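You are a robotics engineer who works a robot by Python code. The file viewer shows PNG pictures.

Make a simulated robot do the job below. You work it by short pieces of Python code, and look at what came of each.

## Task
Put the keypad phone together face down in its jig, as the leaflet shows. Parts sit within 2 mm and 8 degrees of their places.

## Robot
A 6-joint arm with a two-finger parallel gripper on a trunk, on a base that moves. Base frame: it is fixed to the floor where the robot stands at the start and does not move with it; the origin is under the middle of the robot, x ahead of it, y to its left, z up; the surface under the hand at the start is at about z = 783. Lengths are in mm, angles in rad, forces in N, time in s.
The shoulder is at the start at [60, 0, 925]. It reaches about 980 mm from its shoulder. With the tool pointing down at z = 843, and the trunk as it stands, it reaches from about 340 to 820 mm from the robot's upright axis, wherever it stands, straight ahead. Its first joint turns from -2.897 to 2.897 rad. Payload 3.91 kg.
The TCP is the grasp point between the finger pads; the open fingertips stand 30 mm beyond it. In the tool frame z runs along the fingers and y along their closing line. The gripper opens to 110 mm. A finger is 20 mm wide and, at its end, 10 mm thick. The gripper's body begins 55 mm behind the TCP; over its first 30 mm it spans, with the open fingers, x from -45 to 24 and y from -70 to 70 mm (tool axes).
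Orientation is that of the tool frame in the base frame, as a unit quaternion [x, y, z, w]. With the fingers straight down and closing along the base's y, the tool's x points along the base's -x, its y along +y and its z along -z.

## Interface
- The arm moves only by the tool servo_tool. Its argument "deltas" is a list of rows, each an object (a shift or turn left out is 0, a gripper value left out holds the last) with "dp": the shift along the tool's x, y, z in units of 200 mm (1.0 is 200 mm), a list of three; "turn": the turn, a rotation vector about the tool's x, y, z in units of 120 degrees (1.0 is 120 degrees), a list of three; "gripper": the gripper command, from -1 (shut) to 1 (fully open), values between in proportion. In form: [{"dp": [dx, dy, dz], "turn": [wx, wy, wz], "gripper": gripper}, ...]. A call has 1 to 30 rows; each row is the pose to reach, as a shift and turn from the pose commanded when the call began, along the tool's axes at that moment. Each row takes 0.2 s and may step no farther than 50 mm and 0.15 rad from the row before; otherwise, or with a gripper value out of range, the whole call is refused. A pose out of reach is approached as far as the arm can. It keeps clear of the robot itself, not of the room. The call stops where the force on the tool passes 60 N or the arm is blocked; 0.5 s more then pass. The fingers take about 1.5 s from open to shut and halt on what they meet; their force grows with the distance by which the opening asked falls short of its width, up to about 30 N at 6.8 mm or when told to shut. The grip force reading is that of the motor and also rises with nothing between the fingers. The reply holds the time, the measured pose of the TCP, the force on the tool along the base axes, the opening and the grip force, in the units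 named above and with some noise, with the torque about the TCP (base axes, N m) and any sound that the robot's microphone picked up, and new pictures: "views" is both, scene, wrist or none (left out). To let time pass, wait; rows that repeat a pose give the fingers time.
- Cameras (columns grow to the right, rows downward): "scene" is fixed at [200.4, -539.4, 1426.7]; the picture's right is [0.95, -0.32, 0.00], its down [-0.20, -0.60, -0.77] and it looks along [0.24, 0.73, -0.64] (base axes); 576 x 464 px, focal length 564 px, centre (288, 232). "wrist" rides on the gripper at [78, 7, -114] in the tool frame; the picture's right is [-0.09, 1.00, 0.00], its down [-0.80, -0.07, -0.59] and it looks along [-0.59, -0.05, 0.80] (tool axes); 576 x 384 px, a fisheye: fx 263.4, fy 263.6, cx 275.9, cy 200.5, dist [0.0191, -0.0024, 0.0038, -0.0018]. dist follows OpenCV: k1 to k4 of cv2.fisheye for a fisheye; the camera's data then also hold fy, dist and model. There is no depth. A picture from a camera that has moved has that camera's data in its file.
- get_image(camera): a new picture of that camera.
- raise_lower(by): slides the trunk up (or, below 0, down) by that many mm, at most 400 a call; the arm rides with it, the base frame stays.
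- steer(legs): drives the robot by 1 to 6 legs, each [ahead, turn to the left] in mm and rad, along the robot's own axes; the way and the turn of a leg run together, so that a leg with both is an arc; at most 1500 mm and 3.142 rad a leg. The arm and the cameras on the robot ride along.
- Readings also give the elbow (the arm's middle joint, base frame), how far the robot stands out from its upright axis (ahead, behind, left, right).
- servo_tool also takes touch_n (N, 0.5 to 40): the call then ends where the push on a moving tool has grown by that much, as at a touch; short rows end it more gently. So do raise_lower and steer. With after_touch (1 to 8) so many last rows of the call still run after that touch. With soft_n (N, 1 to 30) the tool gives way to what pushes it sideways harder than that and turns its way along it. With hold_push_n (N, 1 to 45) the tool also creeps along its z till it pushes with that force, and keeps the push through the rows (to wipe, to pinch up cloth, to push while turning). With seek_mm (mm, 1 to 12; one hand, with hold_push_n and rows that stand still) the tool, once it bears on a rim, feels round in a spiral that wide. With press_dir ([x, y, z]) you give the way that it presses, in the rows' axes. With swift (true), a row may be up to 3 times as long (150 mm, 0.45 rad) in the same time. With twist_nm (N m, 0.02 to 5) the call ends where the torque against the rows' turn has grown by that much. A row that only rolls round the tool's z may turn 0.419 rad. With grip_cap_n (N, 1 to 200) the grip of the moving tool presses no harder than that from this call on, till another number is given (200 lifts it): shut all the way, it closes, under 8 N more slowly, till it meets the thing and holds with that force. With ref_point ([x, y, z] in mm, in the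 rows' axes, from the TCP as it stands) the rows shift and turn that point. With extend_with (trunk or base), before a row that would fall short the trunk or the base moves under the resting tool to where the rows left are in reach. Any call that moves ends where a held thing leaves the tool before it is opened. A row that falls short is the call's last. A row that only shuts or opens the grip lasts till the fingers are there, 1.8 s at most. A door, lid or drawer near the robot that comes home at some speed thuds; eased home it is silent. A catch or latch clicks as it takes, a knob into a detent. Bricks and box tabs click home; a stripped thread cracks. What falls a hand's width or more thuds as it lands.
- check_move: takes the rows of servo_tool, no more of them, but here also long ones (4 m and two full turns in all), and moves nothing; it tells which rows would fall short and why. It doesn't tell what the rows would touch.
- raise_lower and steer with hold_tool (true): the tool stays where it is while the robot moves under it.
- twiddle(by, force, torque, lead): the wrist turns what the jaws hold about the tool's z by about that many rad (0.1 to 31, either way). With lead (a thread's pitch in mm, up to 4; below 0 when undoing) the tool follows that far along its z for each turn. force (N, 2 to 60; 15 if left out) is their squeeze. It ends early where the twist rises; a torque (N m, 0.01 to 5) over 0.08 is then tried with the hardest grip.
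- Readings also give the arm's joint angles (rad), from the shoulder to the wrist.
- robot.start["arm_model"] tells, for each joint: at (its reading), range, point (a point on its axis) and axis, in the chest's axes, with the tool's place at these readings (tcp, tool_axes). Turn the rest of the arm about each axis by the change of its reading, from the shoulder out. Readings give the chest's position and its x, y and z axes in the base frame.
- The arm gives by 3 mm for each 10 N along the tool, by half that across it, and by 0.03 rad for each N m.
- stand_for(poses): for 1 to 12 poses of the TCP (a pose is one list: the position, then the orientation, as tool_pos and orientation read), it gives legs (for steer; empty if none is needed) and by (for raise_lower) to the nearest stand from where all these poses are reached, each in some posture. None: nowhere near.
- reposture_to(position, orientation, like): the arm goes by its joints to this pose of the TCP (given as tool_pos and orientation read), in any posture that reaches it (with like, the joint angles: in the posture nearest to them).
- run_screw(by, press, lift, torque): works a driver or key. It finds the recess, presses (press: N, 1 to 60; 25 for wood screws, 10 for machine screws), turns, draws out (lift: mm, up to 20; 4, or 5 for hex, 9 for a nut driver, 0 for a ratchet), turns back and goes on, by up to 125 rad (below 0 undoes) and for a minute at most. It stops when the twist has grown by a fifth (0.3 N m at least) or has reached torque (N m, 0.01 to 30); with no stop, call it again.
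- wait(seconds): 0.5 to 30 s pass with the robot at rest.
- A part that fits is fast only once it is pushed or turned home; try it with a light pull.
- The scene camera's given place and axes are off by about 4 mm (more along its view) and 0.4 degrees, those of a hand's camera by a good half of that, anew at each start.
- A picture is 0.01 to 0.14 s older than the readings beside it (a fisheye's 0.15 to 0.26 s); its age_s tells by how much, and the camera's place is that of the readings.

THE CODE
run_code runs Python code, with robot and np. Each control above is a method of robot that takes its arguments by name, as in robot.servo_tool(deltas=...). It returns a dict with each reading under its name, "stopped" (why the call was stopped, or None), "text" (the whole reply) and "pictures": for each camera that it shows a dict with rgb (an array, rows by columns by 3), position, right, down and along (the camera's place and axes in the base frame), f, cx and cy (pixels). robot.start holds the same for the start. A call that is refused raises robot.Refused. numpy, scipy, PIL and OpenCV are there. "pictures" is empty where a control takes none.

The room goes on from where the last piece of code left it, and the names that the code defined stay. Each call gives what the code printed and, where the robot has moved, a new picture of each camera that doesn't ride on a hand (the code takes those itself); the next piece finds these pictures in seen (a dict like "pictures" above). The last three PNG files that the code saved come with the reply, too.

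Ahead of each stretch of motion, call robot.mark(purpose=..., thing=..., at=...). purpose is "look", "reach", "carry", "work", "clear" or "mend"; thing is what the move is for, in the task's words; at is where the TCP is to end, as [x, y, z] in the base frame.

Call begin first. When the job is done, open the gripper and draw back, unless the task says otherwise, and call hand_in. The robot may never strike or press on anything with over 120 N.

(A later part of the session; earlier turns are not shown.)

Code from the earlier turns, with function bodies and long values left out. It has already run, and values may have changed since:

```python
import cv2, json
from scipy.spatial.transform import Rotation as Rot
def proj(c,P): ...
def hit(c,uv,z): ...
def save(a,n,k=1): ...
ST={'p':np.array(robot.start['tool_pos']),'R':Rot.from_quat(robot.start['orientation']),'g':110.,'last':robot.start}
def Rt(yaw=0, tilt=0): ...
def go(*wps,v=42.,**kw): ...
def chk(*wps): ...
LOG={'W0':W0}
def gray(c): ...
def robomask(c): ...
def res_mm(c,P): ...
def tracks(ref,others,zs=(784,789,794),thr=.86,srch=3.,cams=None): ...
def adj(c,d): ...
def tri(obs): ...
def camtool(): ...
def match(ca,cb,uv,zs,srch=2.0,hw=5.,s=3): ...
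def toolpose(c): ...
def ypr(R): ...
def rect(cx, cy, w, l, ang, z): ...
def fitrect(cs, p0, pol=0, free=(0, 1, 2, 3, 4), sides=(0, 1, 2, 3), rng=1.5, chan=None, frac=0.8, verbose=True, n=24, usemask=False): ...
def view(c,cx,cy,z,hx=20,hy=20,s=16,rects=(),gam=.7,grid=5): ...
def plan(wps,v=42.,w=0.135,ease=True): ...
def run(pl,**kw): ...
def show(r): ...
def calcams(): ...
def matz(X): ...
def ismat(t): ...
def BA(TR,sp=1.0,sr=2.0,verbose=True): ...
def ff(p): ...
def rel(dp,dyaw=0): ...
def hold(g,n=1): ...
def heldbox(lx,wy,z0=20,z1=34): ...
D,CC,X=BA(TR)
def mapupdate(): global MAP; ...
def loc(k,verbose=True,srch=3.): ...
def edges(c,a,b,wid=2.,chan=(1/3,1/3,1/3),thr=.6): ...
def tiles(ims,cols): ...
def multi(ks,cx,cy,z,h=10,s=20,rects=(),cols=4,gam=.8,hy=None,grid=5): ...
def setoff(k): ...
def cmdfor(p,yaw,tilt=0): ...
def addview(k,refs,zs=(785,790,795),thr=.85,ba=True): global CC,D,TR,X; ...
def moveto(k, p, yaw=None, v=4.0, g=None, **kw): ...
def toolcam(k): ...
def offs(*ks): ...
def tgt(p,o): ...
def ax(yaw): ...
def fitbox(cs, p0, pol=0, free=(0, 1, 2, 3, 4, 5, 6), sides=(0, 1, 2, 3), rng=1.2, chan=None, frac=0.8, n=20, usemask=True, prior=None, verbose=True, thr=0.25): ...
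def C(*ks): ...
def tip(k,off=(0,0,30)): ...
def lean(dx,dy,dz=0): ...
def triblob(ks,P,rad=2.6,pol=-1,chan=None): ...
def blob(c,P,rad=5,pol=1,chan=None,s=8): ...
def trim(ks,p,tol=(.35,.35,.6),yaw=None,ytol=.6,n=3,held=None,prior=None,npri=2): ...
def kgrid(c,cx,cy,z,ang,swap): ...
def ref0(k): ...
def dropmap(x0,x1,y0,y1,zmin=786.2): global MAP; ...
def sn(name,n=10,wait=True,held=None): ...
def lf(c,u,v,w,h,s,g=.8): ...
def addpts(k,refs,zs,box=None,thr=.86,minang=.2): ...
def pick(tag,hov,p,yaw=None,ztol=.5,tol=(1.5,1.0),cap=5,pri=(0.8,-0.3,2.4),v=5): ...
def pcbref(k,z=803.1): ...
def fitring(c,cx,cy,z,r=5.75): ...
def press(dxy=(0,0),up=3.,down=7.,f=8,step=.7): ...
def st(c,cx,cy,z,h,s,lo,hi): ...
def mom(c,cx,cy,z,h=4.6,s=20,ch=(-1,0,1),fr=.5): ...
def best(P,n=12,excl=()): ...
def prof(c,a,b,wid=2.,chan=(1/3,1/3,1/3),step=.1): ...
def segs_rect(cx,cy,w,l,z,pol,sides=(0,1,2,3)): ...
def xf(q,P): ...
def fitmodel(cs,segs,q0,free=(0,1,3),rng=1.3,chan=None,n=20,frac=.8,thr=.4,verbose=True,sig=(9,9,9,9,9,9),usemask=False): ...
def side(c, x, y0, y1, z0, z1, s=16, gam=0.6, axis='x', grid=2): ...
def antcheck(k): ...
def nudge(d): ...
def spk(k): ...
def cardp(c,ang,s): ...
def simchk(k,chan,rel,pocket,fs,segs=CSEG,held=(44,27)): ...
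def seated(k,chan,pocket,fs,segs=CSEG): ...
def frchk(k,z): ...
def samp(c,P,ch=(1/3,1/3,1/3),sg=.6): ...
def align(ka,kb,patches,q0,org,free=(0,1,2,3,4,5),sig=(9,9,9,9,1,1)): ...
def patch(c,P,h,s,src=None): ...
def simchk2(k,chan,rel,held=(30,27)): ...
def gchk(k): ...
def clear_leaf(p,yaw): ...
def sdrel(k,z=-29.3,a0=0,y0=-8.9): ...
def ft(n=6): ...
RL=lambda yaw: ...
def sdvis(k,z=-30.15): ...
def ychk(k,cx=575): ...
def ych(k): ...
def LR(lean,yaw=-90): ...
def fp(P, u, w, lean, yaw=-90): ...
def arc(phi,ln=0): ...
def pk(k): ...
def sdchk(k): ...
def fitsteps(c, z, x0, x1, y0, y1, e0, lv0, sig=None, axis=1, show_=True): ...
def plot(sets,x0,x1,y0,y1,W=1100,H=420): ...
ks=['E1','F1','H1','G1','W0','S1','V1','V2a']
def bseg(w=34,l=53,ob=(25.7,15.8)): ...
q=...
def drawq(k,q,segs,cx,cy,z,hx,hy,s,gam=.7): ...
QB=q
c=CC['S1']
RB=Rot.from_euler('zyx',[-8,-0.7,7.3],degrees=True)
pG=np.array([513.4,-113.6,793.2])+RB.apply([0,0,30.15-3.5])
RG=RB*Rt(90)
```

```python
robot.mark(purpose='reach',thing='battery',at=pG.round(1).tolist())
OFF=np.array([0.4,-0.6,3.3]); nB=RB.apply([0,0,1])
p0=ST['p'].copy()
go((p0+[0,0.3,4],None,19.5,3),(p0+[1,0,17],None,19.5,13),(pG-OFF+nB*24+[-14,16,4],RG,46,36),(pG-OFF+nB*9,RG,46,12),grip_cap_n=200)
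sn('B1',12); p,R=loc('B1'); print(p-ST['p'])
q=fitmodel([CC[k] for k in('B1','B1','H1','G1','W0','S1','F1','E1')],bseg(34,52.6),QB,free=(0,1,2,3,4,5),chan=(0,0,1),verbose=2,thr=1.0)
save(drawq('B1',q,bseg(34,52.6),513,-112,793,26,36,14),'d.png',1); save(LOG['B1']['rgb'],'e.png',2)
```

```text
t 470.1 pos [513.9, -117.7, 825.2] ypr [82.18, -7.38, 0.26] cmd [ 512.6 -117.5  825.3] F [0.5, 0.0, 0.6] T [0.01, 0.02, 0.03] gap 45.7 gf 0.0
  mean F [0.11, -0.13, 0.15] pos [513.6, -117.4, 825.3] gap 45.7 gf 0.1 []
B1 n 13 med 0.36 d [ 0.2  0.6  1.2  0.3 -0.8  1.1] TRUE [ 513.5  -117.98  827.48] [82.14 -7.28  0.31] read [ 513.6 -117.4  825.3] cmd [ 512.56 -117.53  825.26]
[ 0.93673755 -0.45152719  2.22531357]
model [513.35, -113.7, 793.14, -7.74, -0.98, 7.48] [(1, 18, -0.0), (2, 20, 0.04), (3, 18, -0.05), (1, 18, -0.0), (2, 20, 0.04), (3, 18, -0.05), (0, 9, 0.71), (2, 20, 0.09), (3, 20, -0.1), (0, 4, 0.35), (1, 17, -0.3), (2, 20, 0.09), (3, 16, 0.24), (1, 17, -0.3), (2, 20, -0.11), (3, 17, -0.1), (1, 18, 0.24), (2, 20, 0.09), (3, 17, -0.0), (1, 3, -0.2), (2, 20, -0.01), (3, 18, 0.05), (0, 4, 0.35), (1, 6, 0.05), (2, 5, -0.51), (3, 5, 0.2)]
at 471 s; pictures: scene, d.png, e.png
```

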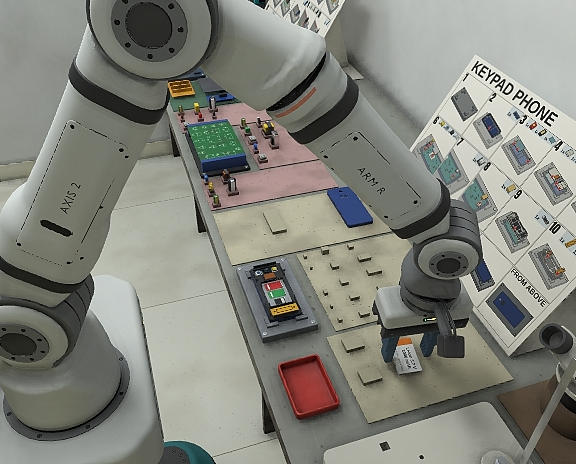

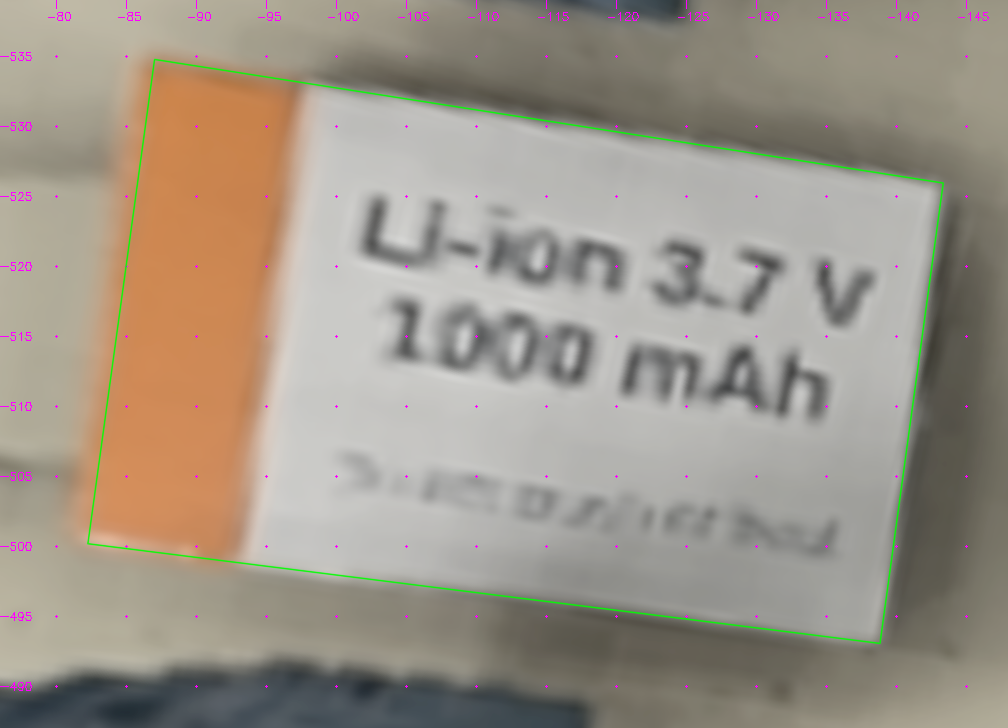

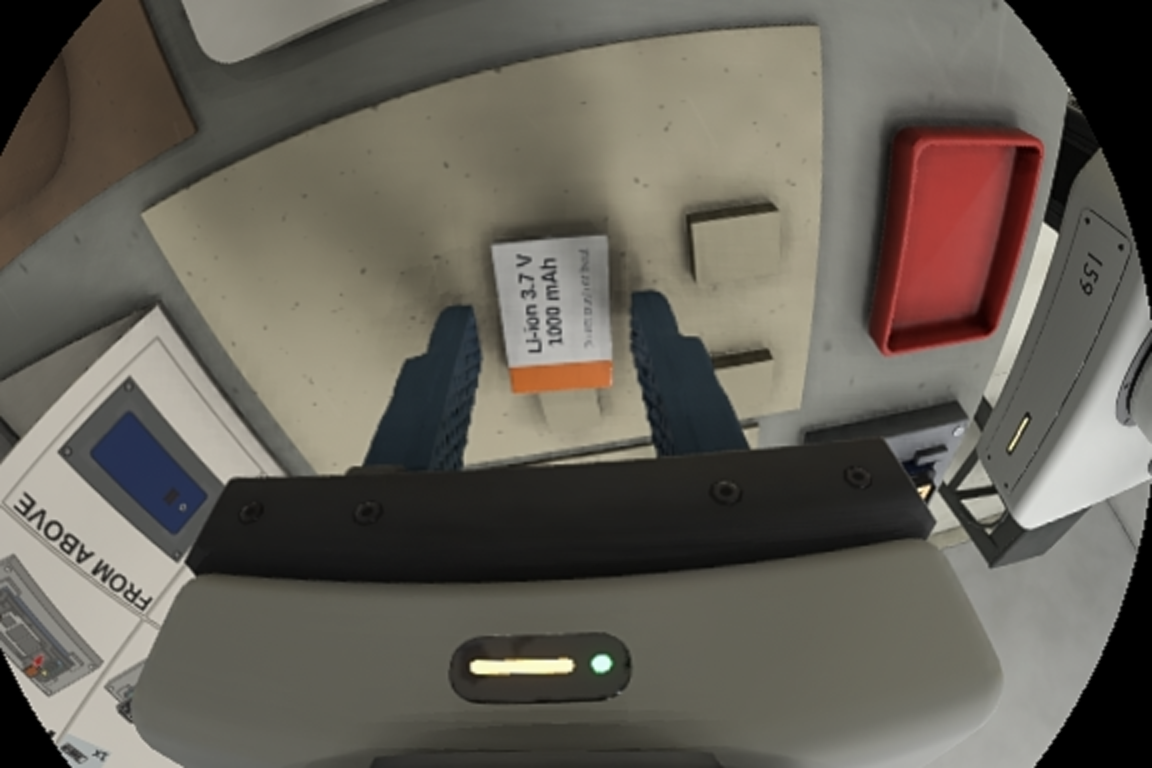

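```python
print(sum(m[0]=='B1' for m in MAP),len(MAP),sorted(set(m[0] for m in MAP)))
QB=q; RB=Rot.from_euler('zyx',[-7.8,-0.8,7.4],degrees=True); RG=RB*Rt(90)
pG=np.array([513.35,-113.5,793.2])+RB.apply([0,0,30.15-3.5])
OFF=np.array([0.8,-0.5,2.5])
go((pG-OFF,RG,41,4))
sn('BA2',12); p,R=loc('BA2'); print(p-pG,p-ST['p'])
c=toolcam('BA2')
qt=fitmodel([c],bseg(34,53),(0,0,-26.6,0,0,0),free=(0,1,2,3),chan=(-.5,0,1),verbose=2,thr=.7)
save(drawq(c,qt,bseg(34,53),0,0,-26.6,26,36,14),'d.png',1)
```

```text
7 184 ['A1', 'A3', 'B1', 'B2', 'B6', 'C1', 'C6', 'D1', 'D4', 'E1', 'E4', 'F1', 'U1', 'V1', 'W0']
t 471.5 pos [513.8, -118.3, 817.0] ypr [82.18, -7.38, 0.26] cmd [ 512.2 -116.4  817.1] F [-0.2, -0.3, 0.1] T [0.01, 0.02, 0.02] gap 40.6 gf 0.1
  mean F [-0.05, -0.24, -0.14] pos [513.6, -118.4, 817.8] gap 40.6 gf 0.0 []
BA2 n 13 med 0.28 d [-0.6  0.4  0.4  0.4 -1.2  1.3] TRUE [ 513.17 -117.18  819.94] [82.15 -7.17  0.35] read [ 513.6 -118.4  817.8] cmd [ 512.18 -116.43  817.13]
[ 0.18863455 -0.24624395  0.31853439] [ 0.98863455 -0.74624395  2.81853439]
model [0.17, -0.41, -27.44, 0.09, 0.0, 0.0] [(0, 20, 0.0), (1, 17, -0.0), (3, 17, 0.0)]
at 472 s; pictures: scene, d.png
```

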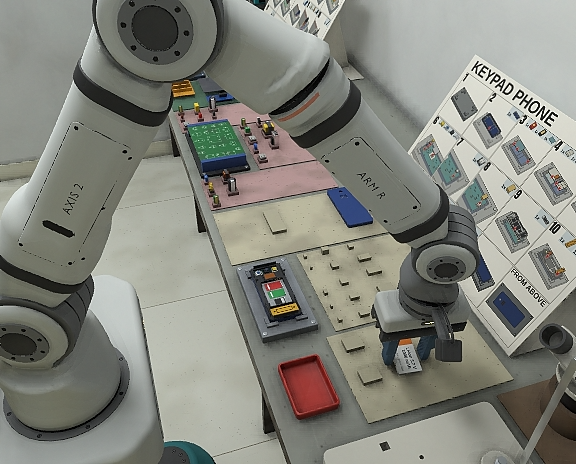

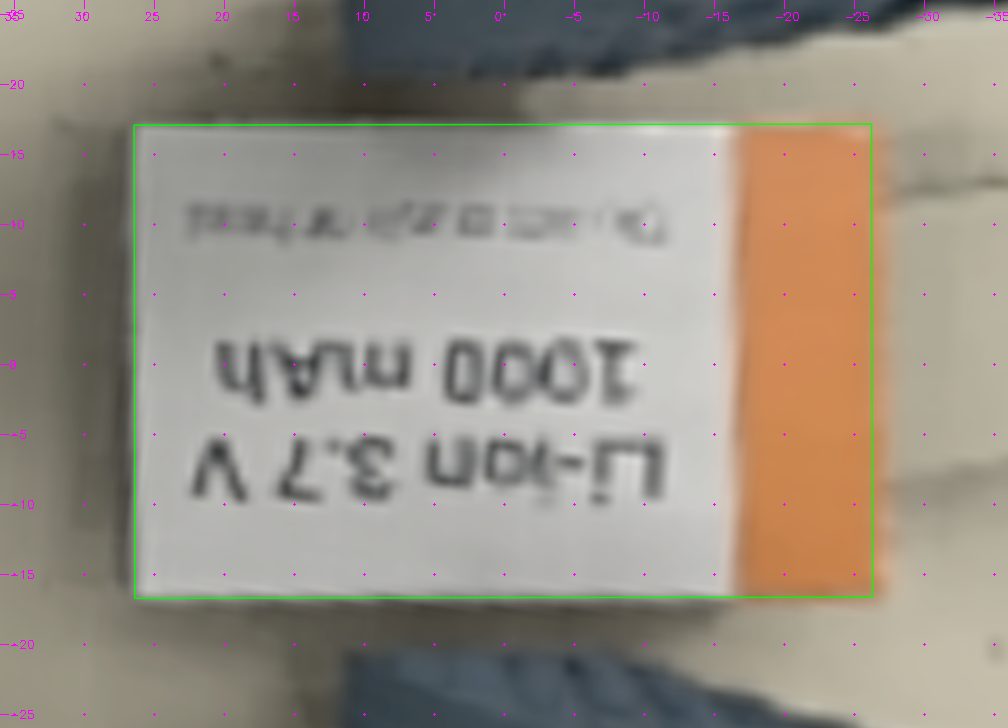

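```python
MAP[:]=[m for m in MAP if m[0]!='B1']
run(hold(26),grip_cap_n=10)
sn('BA3',12); p,R=loc('BA3')
def batrel(k,z=-26.8):
    c=toolcam(k)
    print('ends',[edges(c,(x,20,z),(x,34,z),2,thr=2) for x in(-10,10)],[edges(c,(x,-34,z),(x,-12,z),2,chan=(1,0,-1),thr=2) for x in(-14,0,14)])
    print('sides',[edges(c,(-22,y,z),(22,y,z),1,thr=2.5) for y in(24.5,)],[edges(c,(-22,y,z),(22,y,z),2,chan=(1,0,-1),thr=3) for y in(-22,)])
    save(view(c,0,0,z,26,36,14),'d.png',1)
batrel('BA2'); batrel('BA3')
```

```text
t 473.0 pos [514.0, -118.5, 817.3] ypr [82.18, -7.38, 0.26] cmd [ 512.2 -116.4  817.1] F [0.2, 0.1, 0.7] T [-0.03, 0.04, -0.02] gap 33.5 gf 8.0
   > mean force: [-0.1, -0.12, 0.39]
  mean F [-0.46, 0.09, 0.74] pos [514.1, -118.5, 817.3] gap 33.3 gf 8.2 []
BA3 n 13 med 0.34 d [-0.3  0.3  0.6  0.  -2.   0.3] TRUE [ 513.44 -117.12  819.25] [82.16 -7.16  0.33] read [ 514.1 -118.5  817.3] cmd [ 512.18 -116.43  817.13]
ends [[(21.0, -3.0), (22.1, 3.8), (26.4, -10.0)], [(26.4, -5.2)]] [[(-27.5, 3.6), (-16.6, -4.7)], [(-27.2, 3.9), (-16.8, -5.1)], [(-27.3, 3.8), (-16.5, -4.6)]]
sides [[(-16.7, 7.4), (17.0, -7.1)]] [[(-16.7, 4.8), (17.0, -5.0)]]
ends [[(20.8, -3.2), (22.1, 5.2), (26.1, -7.9)], [(26.0, -6.2)]] [[(-27.6, 3.8), (-17.1, -4.4)], [(-27.8, 4.0), (-16.9, -4.8)], [(-27.6, 3.7), (-17.1, -4.4)]]
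sides [[(-16.8, 7.2), (17.0, -3.1)]] [[(-16.9, 4.4), (16.9, -4.6)]]
at 474 s; pictures: scene, d.png
```

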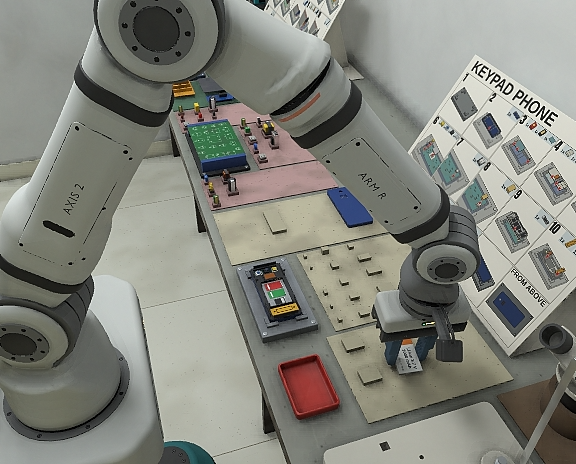

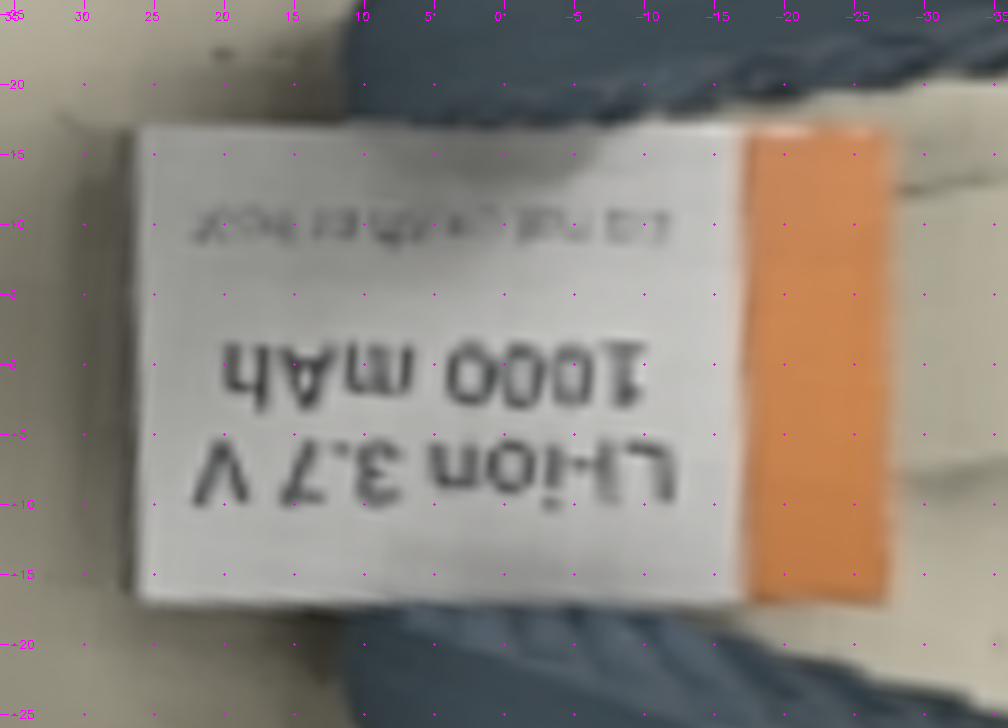

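```python
OFF=np.array([0.6,-0.85,4.0]); pH=np.array([375.05,43.2,846.0])
robot.mark(purpose='carry',thing='battery',at=[375.05,43.3,837.6])
p0=ST['p'].copy()
go((p0+[0,-0.3,5],None,None,3),(p0+[-2,2,24],None,None,14),(np.array([480,-75,856.]),None,None,36),(pH-OFF+[10,-11,10],RL(90),None,36),(pH-OFF,RL(90),None,8))
sn('BA4',16); p,R=loc('BA4'); print(p-ST['p'])
batrel('BA4')
save(LOG['BA4']['rgb'],'e.png',2)
save(view(CC['BA4'],375,44,811.5,28,40,13,gam=.55,rects=[(375.05,43.9,35,53.2,0,811.5)]),'d.png',1)
```

```text
t 476.8 pos [375.8, 43.0, 845.0] ypr [90.16, -0.0, 0.16] cmd [374.4  44.1 842. ] F [0.3, -0.3, -0.6] T [0.02, 0.02, 0.0] gap 33.3 gf 8.2
  mean F [0.1, -0.12, -0.21] pos [375.9, 42.8, 845.0] gap 33.3 gf 7.8 []
BA4 n 33 med 0.16 d [ 0.2  0.8  0.   1.2 -0.5 -2.1] TRUE [375.38  43.4  846.36] [90.19  0.1   0.05] read [375.9  42.8 845. ] cmd [374.45  44.05 842.  ]
[ 0.93129279 -0.65155277  4.35564551]
ends [[(20.8, -2.9), (22.1, 5.1), (26.3, -5.8), (27.6, -3.6), (33.6, 4.2)], [(26.0, -5.1), (27.7, -2.1), (29.4, -4.5), (33.6, 3.6)]] [[(-27.7, 4.6), (-17.1, -3.9)], [(-33.7, 2.9), (-16.9, -4.7)], [(-27.8, 4.7), (-17.1, -4.5)]]
sides [[(-17.1, 9.6), (17.0, -10.7)]] [[(-17.1, 5.1), (16.9, -6.2)]]
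at 477 s; pictures: scene, e.png, d.png
```

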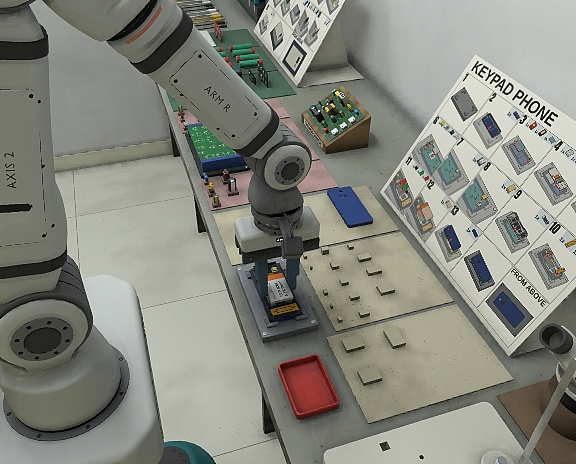

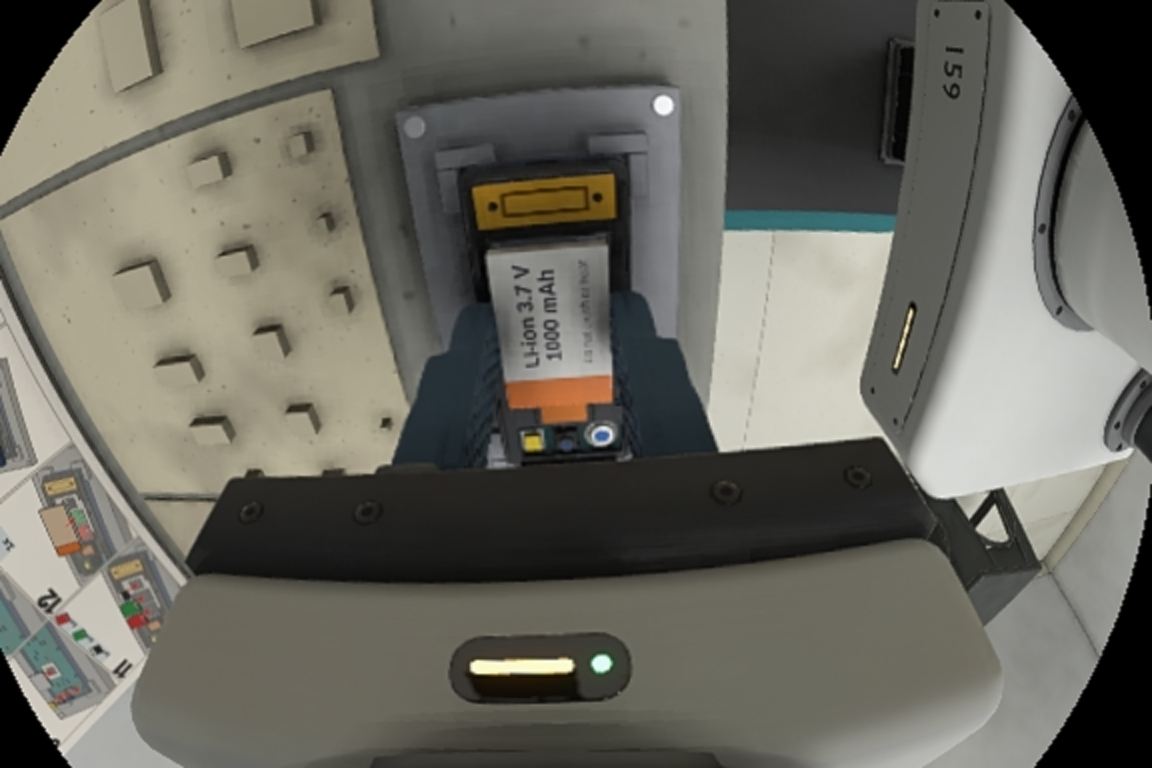

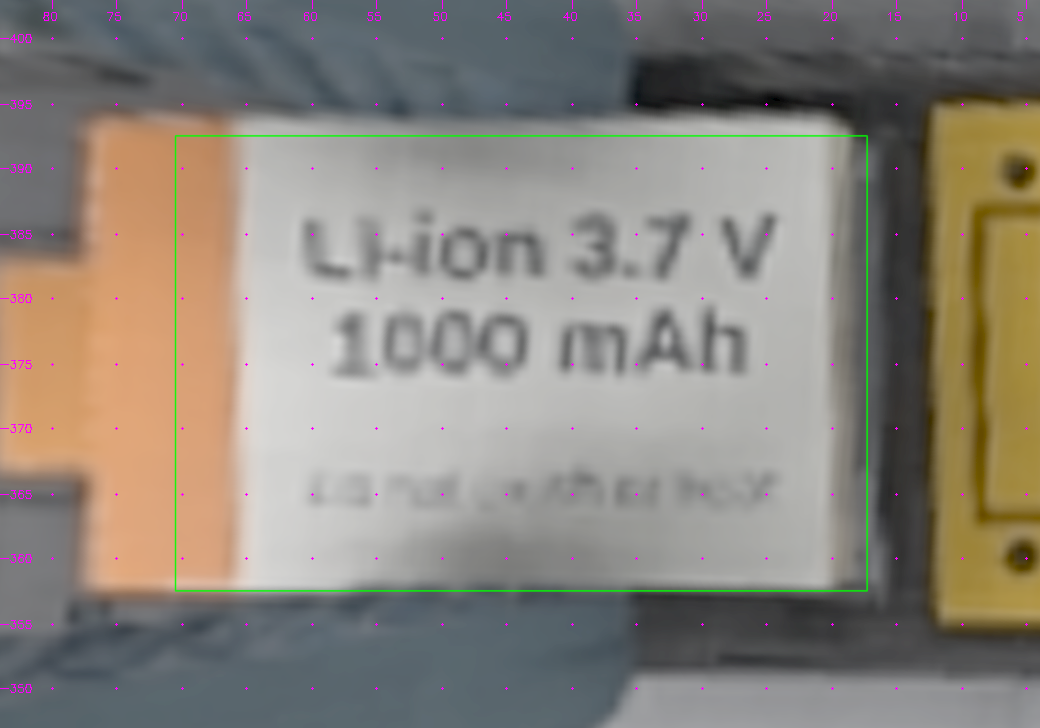

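```python
go((ST['p']+[-0.2,-0.05,-3],None,None,2),(ST['p']+[-0.2,-0.05,-9.2],None,None,1.3),touch_n=4)
sn('BA5',16); p,R=loc('BA5'); print(p-ST['p'])
batrel('BA5')
save(view(CC['BA5'],375,44,811.5,28,40,13,gam=.55,rects=[(375.05,43.45,35,53.9,0,811.5)]),'d.png',1)
```

```text
t 478.8 pos [375.2, 43.3, 837.8] ypr [90.16, -0.0, 0.16] cmd [374.2  44.  837.8] F [0.3, 0.0, -0.2] T [0.01, 0.0, -0.01] gap 33.3 gf 8.2
   > stopped in row 5: the force on the tool changed by as much as was asked; the commanded pose now lies on the row's line, as far along as the tool got
  mean F [-0.51, -0.41, -0.42] pos [375.2, 43.3, 837.9] gap 33.3 gf 8.2 []
BA5 n 31 med 0.17 d [ 0.8 -0.2  0.3  0.2 -0.2 -3.1] TRUE [375.31  43.38 841.05] [90.22  0.09  0.17] read [375.2  43.3 837.9] cmd [374.25  44.   837.8 ]
[ 1.05790139 -0.62157441  3.25117952]
ends [[(20.3, -3.3), (21.6, 3.1), (22.0, 3.2), (25.8, -7.5), (27.7, -3.7), (32.0, 5.8)], [(21.8, 2.7), (25.9, -6.7), (28.1, -3.1), (32.3, 5.9)]] [[(-27.6, 4.6), (-17.1, -4.0)], [(-29.6, -3.3), (-27.1, 3.7), (-16.9, -4.8)], [(-27.5, 4.7), (-17.0, -4.5)]]
sides [[(-17.1, 9.3), (17.0, -11.6)]] [[(-17.1, 5.1), (16.9, -5.9)]]
at 479 s; pictures: scene, d.png
```

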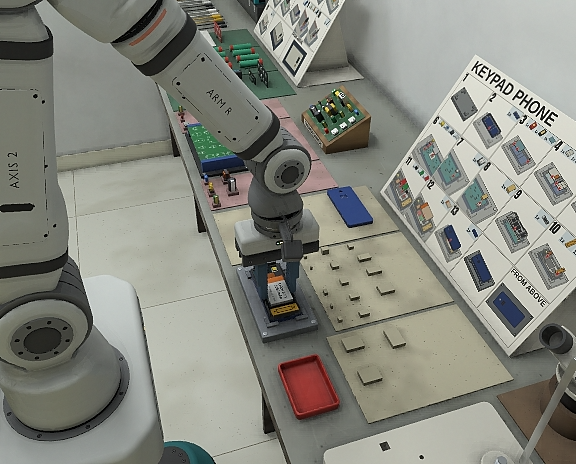

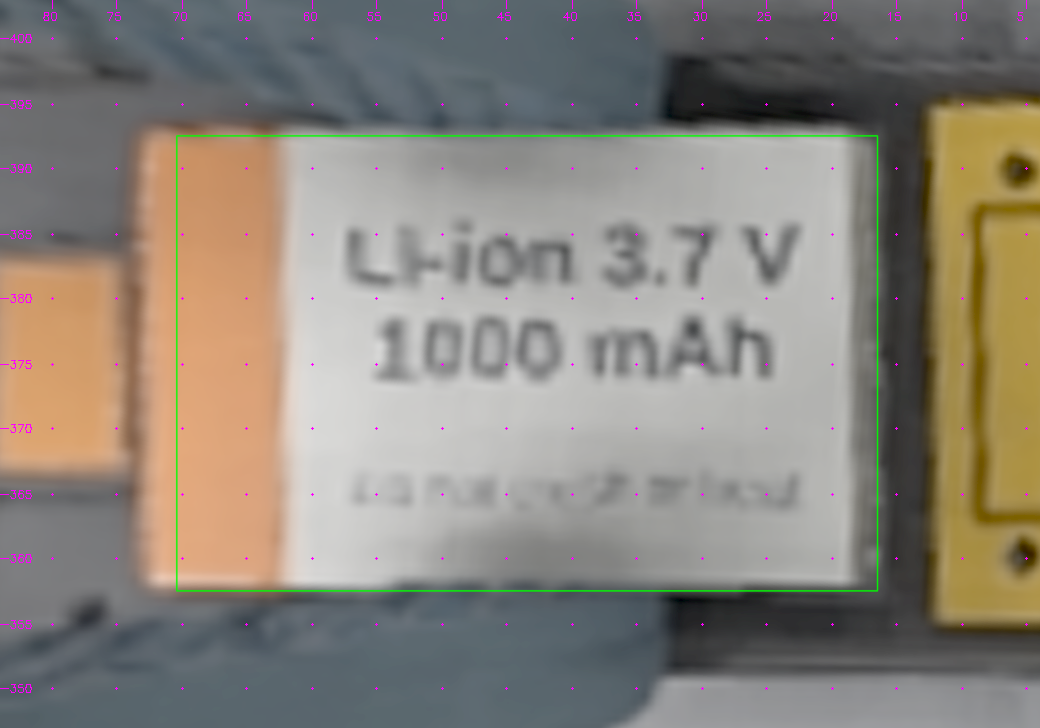

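```python
r=go((ST['p']+[-0.25,0,-4.3],None,None,1.0),touch_n=5)
sn('BA6',16); p,R=loc('BA6'); print(p-ST['p'])
batrel('BA6')
save(view(CC['BA6'],375,44,811.5,28,40,13,gam=.55,rects=[(375.05,43.45,35,53.9,0,811.5)]),'d.png',1)
```

```text
t 480.6 pos [375.4, 44.2, 836.1] ypr [90.16, 0.0, 0.0] cmd [374.   44.  833.5] F [2.4, -1.5, 1.5] T [-0.06, -0.06, 0.0] gap 33.3 gf 8.5
  mean F [2.48, -0.8, 0.81] pos [375.4, 44.2, 836.1] gap 33.3 gf 7.5 []
BA6 n 32 med 0.25 d [ 0.8 -0.4  0.4  1.2 -1.   0.3] TRUE [374.58  43.28 837.27] [90.23  0.11 -0.01] read [375.4  44.2 836.1] cmd [374.   44.  833.5]
[ 0.58220063 -0.72386215  3.76814582]
ends [[(20.3, -3.5), (21.6, 3.2), (22.0, 3.3), (25.8, -9.7), (27.0, -3.2), (31.0, 6.9), (33.6, -3.9)], [(21.8, 2.7), (25.9, -7.6), (31.0, 5.3), (33.6, -4.4)]] [[(-27.6, 4.5), (-17.1, -4.0)], [(-32.1, -5.0), (-27.8, 5.0), (-16.9, -4.8)], [(-27.5, 4.7), (-17.0, -4.5)]]
sides [[(-17.1, 7.3), (17.0, -10.0)]] [[(-17.3, 5.0), (16.9, -6.2)]]
at 481 s; pictures: scene, d.png
```

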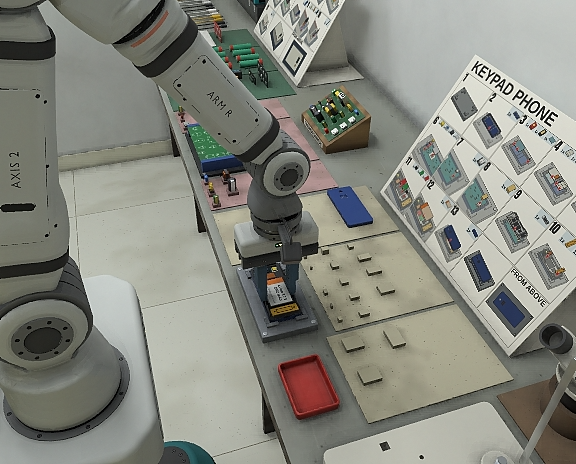

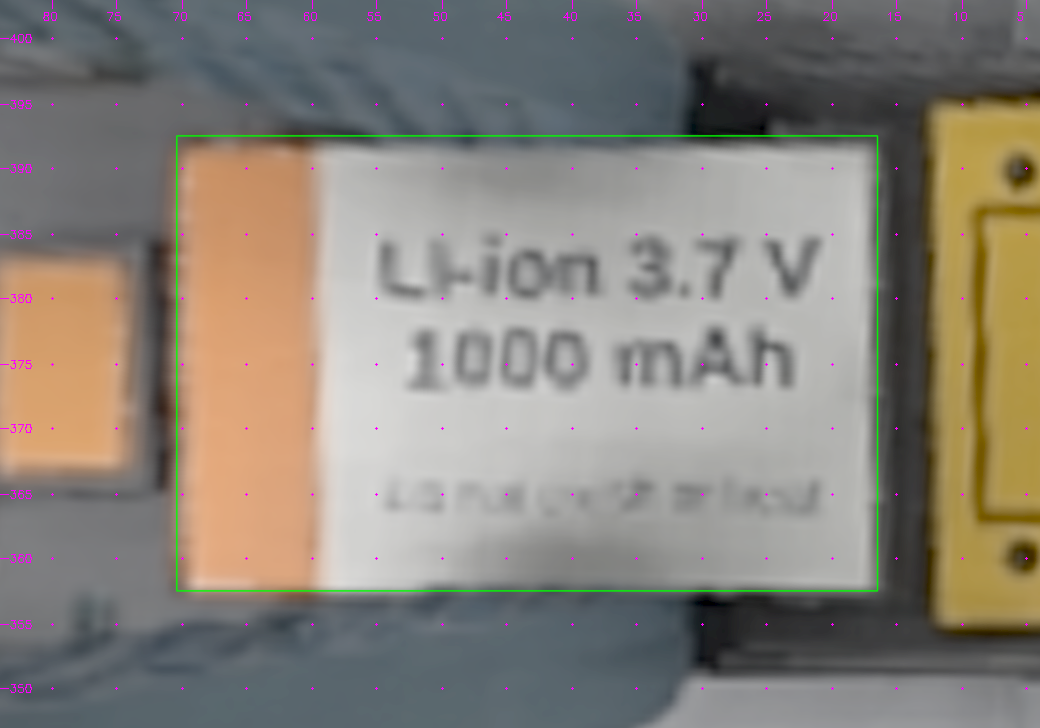

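```python
robot.mark(purpose='work',thing='battery',at=[375,43.3,836.8])
r=go((ST['p']+[0.45,0,-2.6],None,None,1.0),touch_n=8)
sn('BA7',16); p,R=loc('BA7'); print(p-ST['p'])
batrel('BA7')
save(view(CC['BA7'],375,44,811.5,28,40,13,gam=.55,rects=[(375.05,43.45,35,53.9,0,811.5)]),'d.png',1)
```

```text
t 481.9 pos [375.5, 44.2, 835.7] ypr [90.16, -0.0, 0.16] cmd [374.4  44.  830.9] F [0.0, 0.1, 5.7] T [0.0, 0.02, -0.01] gap 33.5 gf 8.8
  mean F [0.39, -0.23, 6.23] pos [375.5, 44.2, 835.7] gap 33.5 gf 8.5 []
BA7 n 30 med 0.16 d [ 0.7 -0.3  0.2  1.4 -0.   0.8] TRUE [374.75  43.27 837.03] [90.22  0.1   0.17] read [375.5  44.2 835.7] cmd [374.45  44.   830.9 ]
[ 0.30276102 -0.72646853  6.13329029]
ends [[(20.3, -3.7), (21.5, 3.6), (25.8, -9.8), (27.0, -2.9), (30.7, 6.4), (33.5, -4.0)], [(21.8, 2.5), (25.9, -7.0), (30.9, 5.3), (33.5, -4.8)]] [[(-27.6, 4.3), (-17.1, -3.9)], [(-32.2, -4.7), (-27.9, 5.1), (-16.9, -4.7)], [(-27.6, 4.6), (-17.1, -4.5)]]
sides [[(-17.2, 7.0), (17.0, -9.9)]] [[(-17.2, 4.8), (16.9, -5.7)]]
at 482 s; pictures: scene, d.png
```

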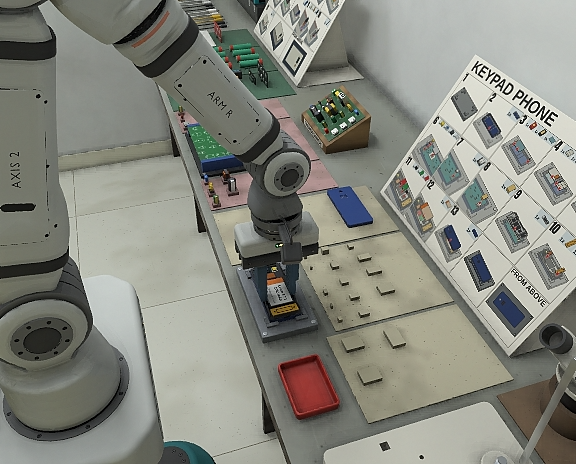

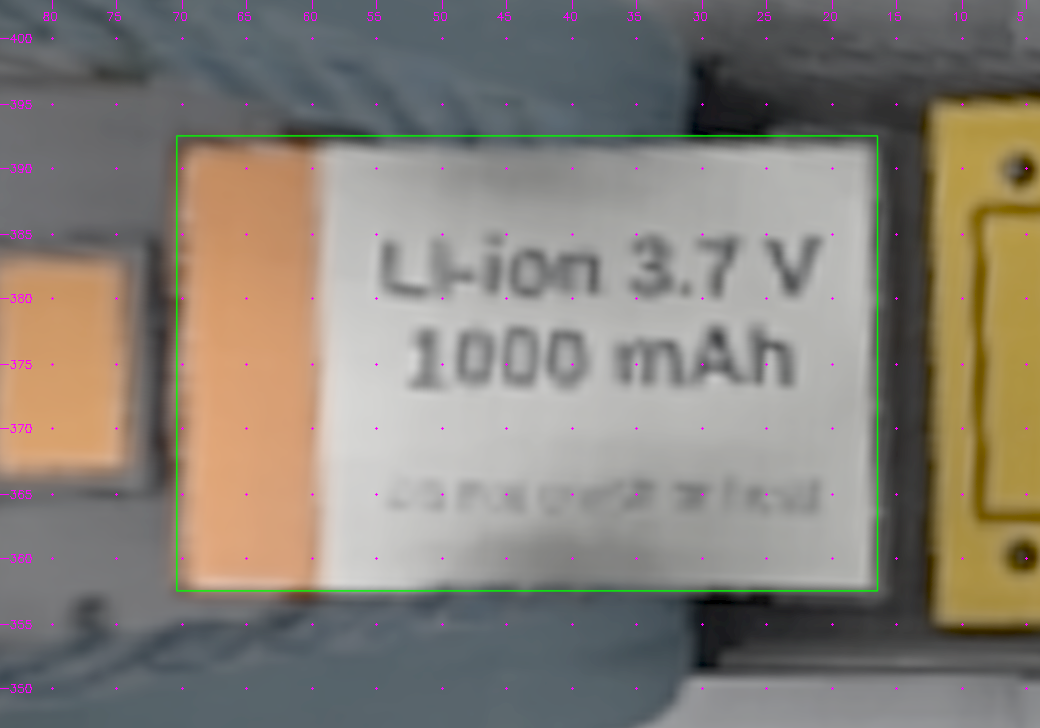

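```python
r=go((ST['p']+[0,0,-2.0],None,None,1.0))
sn('BA8',12); p,R=loc('BA8'); print(p-ST['p'])
batrel('BA8')
```

```text
t 483.1 pos [375.2, 43.1, 834.6] ypr [90.16, -0.0, 0.16] cmd [374.4  44.  828.9] F [-1.4, -0.1, 13.0] T [-0.01, -0.04, -0.04] gap 33.5 gf 8.0
  mean F [-0.7, -0.48, 12.38] pos [375.1, 43.1, 834.6] gap 33.5 gf 7.8 []
BA8 n 28 med 0.19 d [ 1.   1.   0.6  0.4  1.5 -1.2] TRUE [374.82  43.19 836.81] [90.18 -0.02  0.06] read [375.1  43.1 834.6] cmd [374.45  44.   828.9 ]
[ 0.36548847 -0.80618376  7.90593275]
ends [[(20.3, -3.9), (21.5, 4.1), (25.7, -9.4), (26.8, -2.8), (30.6, 7.1), (33.4, -4.2)], [(21.8, 2.1), (25.7, -7.2), (30.7, 5.3), (33.5, -5.4)]] [[(-27.7, 4.3), (-17.2, -3.9)], [(-32.2, -4.5), (-27.9, 5.3), (-17.1, -4.5)], [(-27.8, 4.7), (-17.2, -4.5)]]
sides [[(-17.1, 7.0), (17.0, -9.7)]] [[(-17.2, 4.7), (16.9, -5.7)]]
at 484 s; pictures: scene, d.png
```

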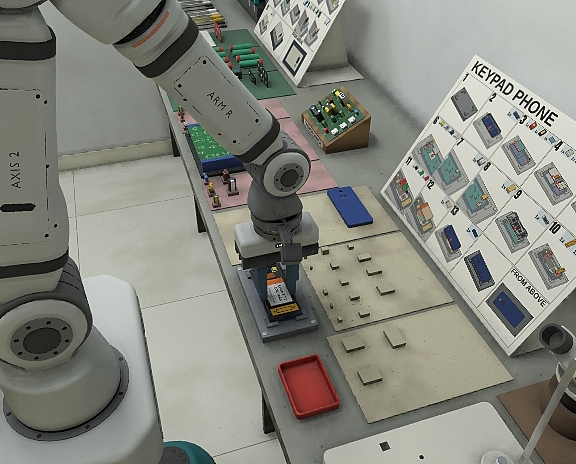

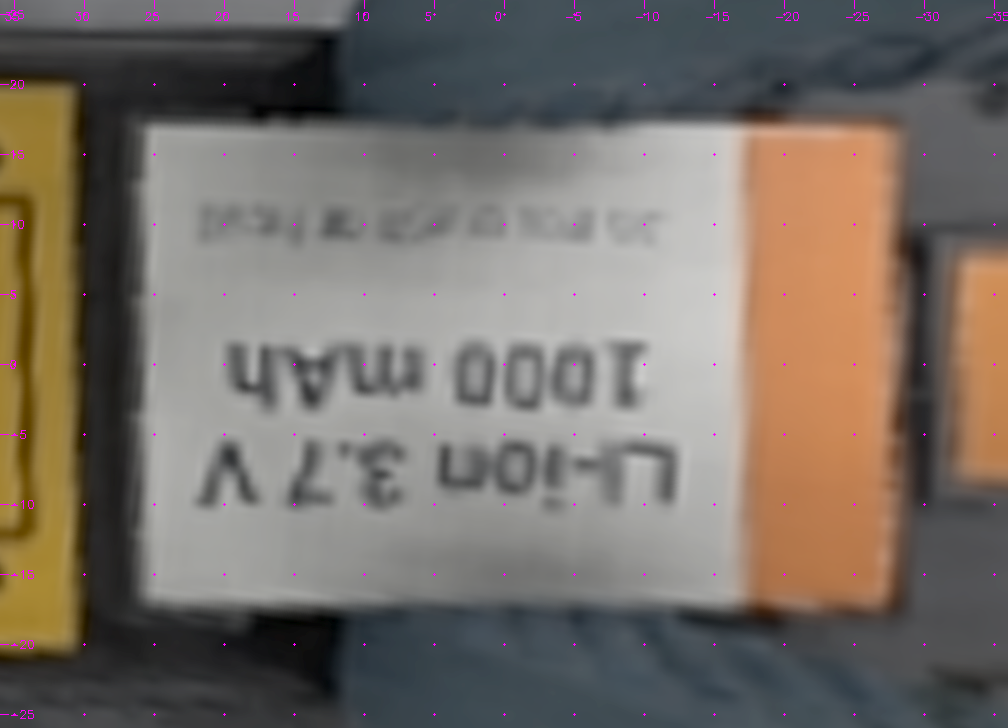

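```python
sc=[]
for k in CC:
    c=CC[k]
    if 'mask' not in c: continue
    ok=0
    for P in ([553,182,793.],[603,182,793.],[553,294,793.],[603,294,793.],[578,238,793.]):
        uv=proj(c,np.array([P]))[0]
        if 3<uv[0]<572 and 3<uv[1]<380 and c['mask'][int(uv[1]),int(uv[0])]>0: ok+=1
    if ok>=4: sc.append((round(float(res_mm(c,np.array([578,238,793.]))),2),k,ok))
sc.sort(); print(sc[:40])
```

```text
[(1.1, 'A1', 4), (1.13, 'I1', 5), (1.14, 'I3', 4), (1.15, 'I2', 4), (1.25, 'G1', 5), (1.27, 'G2', 4), (1.27, 'Z7', 4), (1.28, 'G3', 4), (1.28, 'Z6', 4), (1.51, 'Q1', 5), (1.54, 'Q2a', 4), (1.55, 'Q2b', 4), (1.65, 'A3', 4), (2.05, 'L1', 4), (2.93, 'N1', 4), (3.19, 'S1', 5)]
at 484 s; pictures: none, as the robot has not moved
```

```python
kc=['A1','I1','I3','G1','Z7','Z6','Q1','Z3']
save(multi(kc,578,238,793,h=34,s=5.5,cols=2,hy=68,grid=10),'d.png',1)
qc=fitmodel([CC[k] for k in kc],segs_rect(0,0,50,116,0,-1),(578,238,793,-0.5,0,0),free=(0,1,2,3),verbose=2,chan=(1,0,0),thr=1,rng=2,usemask=True)
```

```text
model [579.04, 237.56, 792.06, -0.93, 0.0, 0.0] [(0, 20, -0.41), (2, 19, -0.49), (3, 8, -0.17), (0, 20, 0.04), (1, 1, 0.01), (2, 20, -0.29), (3, 20, 0.24), (0, 16, 0.09), (2, 20, -0.23), (3, 20, 0.34), (0, 11, 0.0), (2, 1, 0.5), (3, 20, 0.04), (0, 8, 0.25), (1, 20, 0.52), (3, 20, 0.19), (0, 7, -0.5), (1, 18, 0.57), (3, 20, 0.03), (0, 9, 0.1), (2, 1, 0.8), (3, 20, 0.29), (1, 10, 0.51), (2, 19, 0.41), (3, 10, 0.19)]
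at 484 s; pictures: d.png
```

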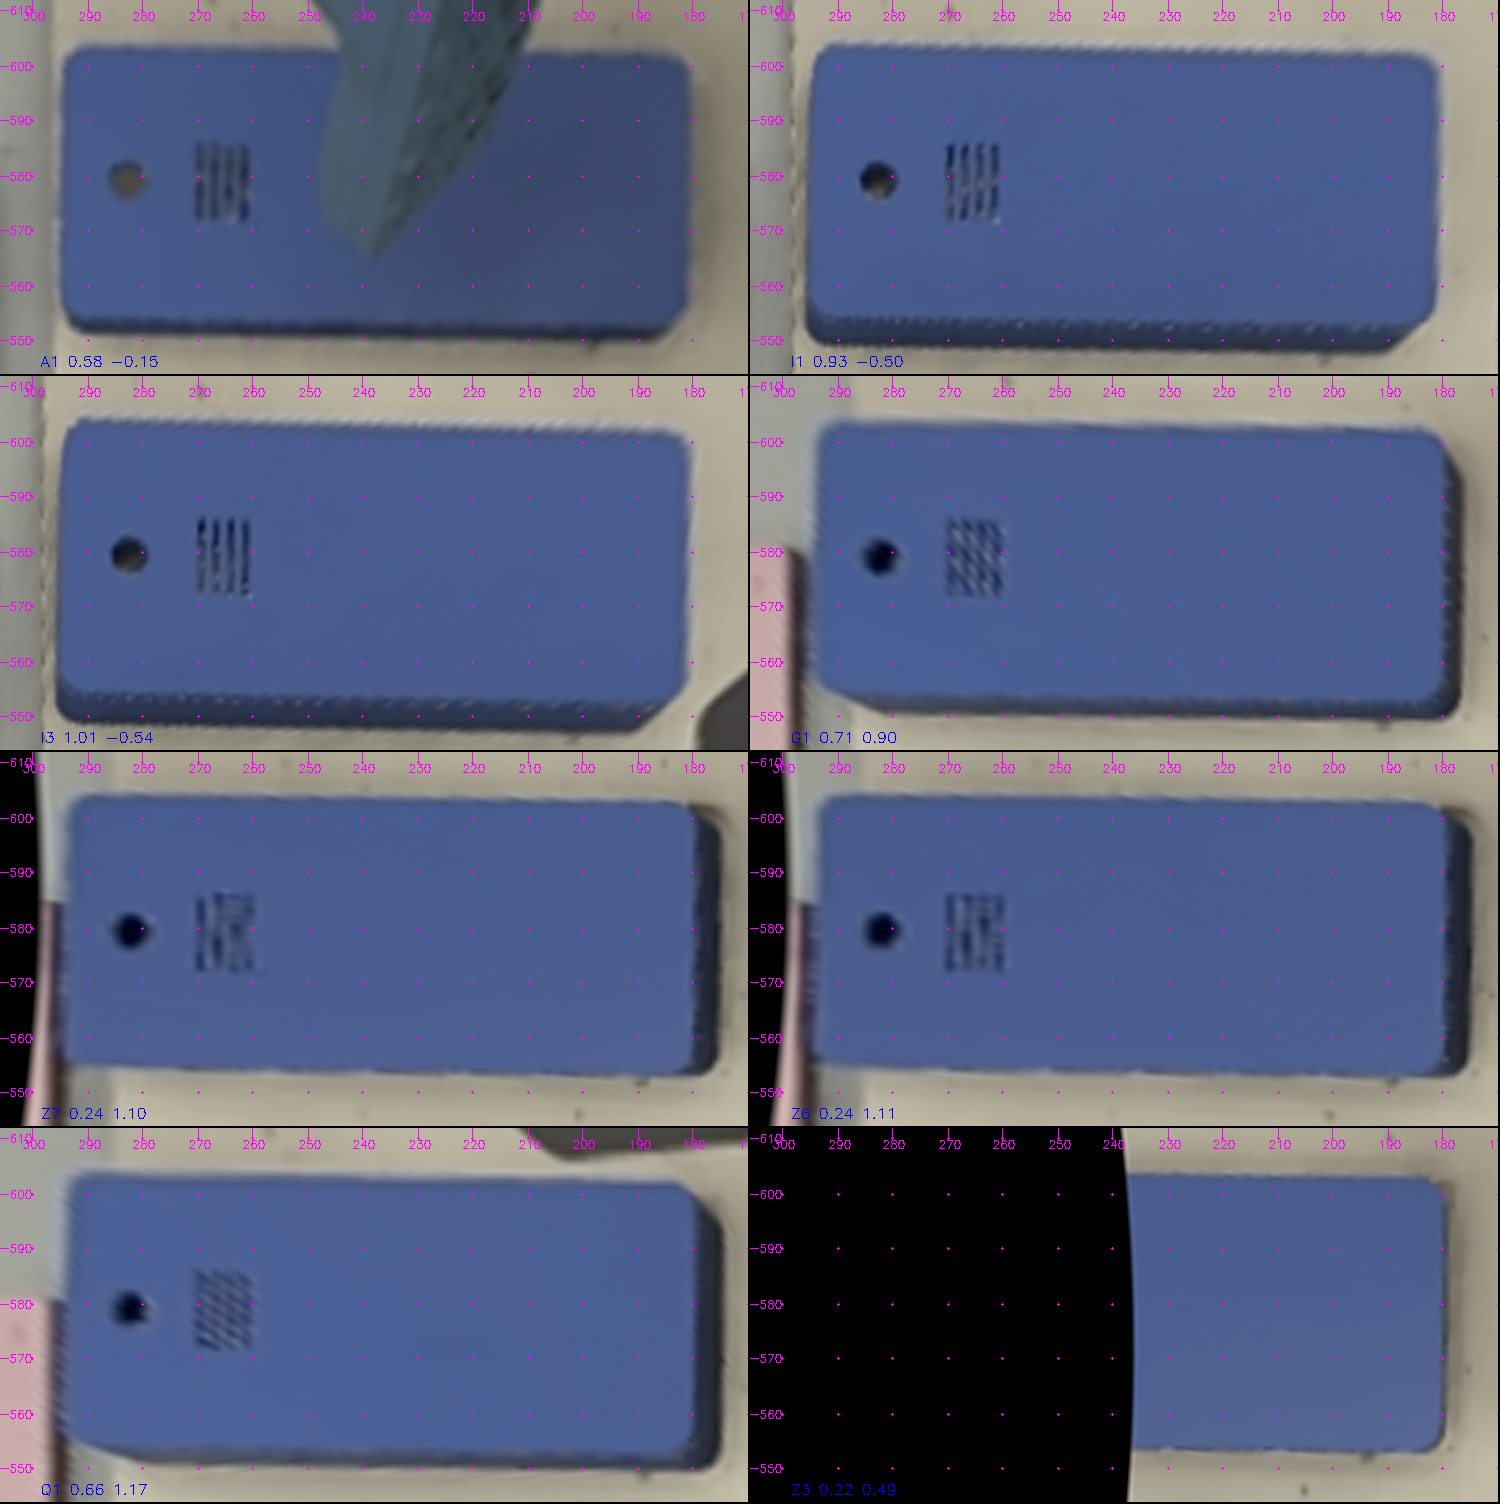

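```python
robot.mark(purpose='clear',thing='battery',at=[375,43.3,855])
go((ST['p']+[0,0,4.6],None,None,2.5))
r=run(hold(39),grip_cap_n=200)
sn('BA9',12); loc('BA9')
save(view(CC['BA9'],375,44,811.5,28,40,13,gam=.55,rects=[(375.05,43.45,35,53.9,0,811.5)]),'d.png',1)
assert r['finger_gap']>37
OFF=np.array([0.5,-0.6,3.0]); pC=np.array([578.8,237.4,792.3+30.15-4.0]); print(clear_leaf(pC,89.3))
robot.mark(purpose='reach',thing='back cover',at=pC.round(1).tolist())
p0=ST['p'].copy()
go((p0+[0,0,6],None,39,4),(p0+[1,1,20],None,39,14),(pC-OFF+[-16,-15,26],RL(89.3),62,40),(pC-OFF+[0,0,9],RL(89.3),62,12),grip_cap_n=200)
sn('CV1',12); save(LOG['CV1']['rgb'],'e.png',2)
p,R=loc('CV1'); print(p-ST['p'])
```

```text
t 484.4 pos [374.6, 43.7, 835.5] ypr [90.16, -0.0, 0.16] cmd [374.4  44.  833.5] F [-0.7, -0.6, -0.1] T [-0.03, 0.02, 0.02] gap 33.5 gf 8.4
t 485.0 pos [375.1, 44.3, 834.9] ypr [90.16, -0.0, 0.16] cmd [374.4  44.  833.5] F [-0.7, -0.2, 0.6] T [-0.03, -0.01, 0.02] gap 39.4 gf 0.1
   > mean force: [0.23, 0.09, -0.19]
  mean F [-0.15, 0.46, 0.4] pos [375.1, 44.4, 834.8] gap 39.4 gf 0.1 []
BA9 n 24 med 0.19 d [-0.   0.6  0.2  0.  -1.2 -0.5] TRUE [375.38  43.11 837.67] [90.2  -0.    0.14] read [375.1  44.4 834.8] cmd [374.45  44.   833.5 ]
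(np.float64(46.0), array([609., 247., 788.]), np.float64(14.0), np.float64(321.0))
t 488.8 pos [578.5, 238.0, 826.1] ypr [89.51, -0.16, 0.16] cmd [578.3 238.  824.4] F [0.3, 0.4, 1.4] T [0.04, -0.01, -0.02] gap 62.3 gf 0.0
  mean F [0.11, 0.18, -0.16] pos [578.6, 238.0, 825.8] gap 62.3 gf 0.0 []
CV1 n 8 med 0.09 d [ 0.1  0.6  0.1 -0.5 -1.  -2.3] TRUE [579.13 238.66 828.09] [89.75 -0.17  0.12] read [578.6 238.  825.8] cmd [578.3  238.   824.45]
[0.82837499 0.65782101 3.64332983]
at 489 s; pictures: scene, d.png, e.png
```

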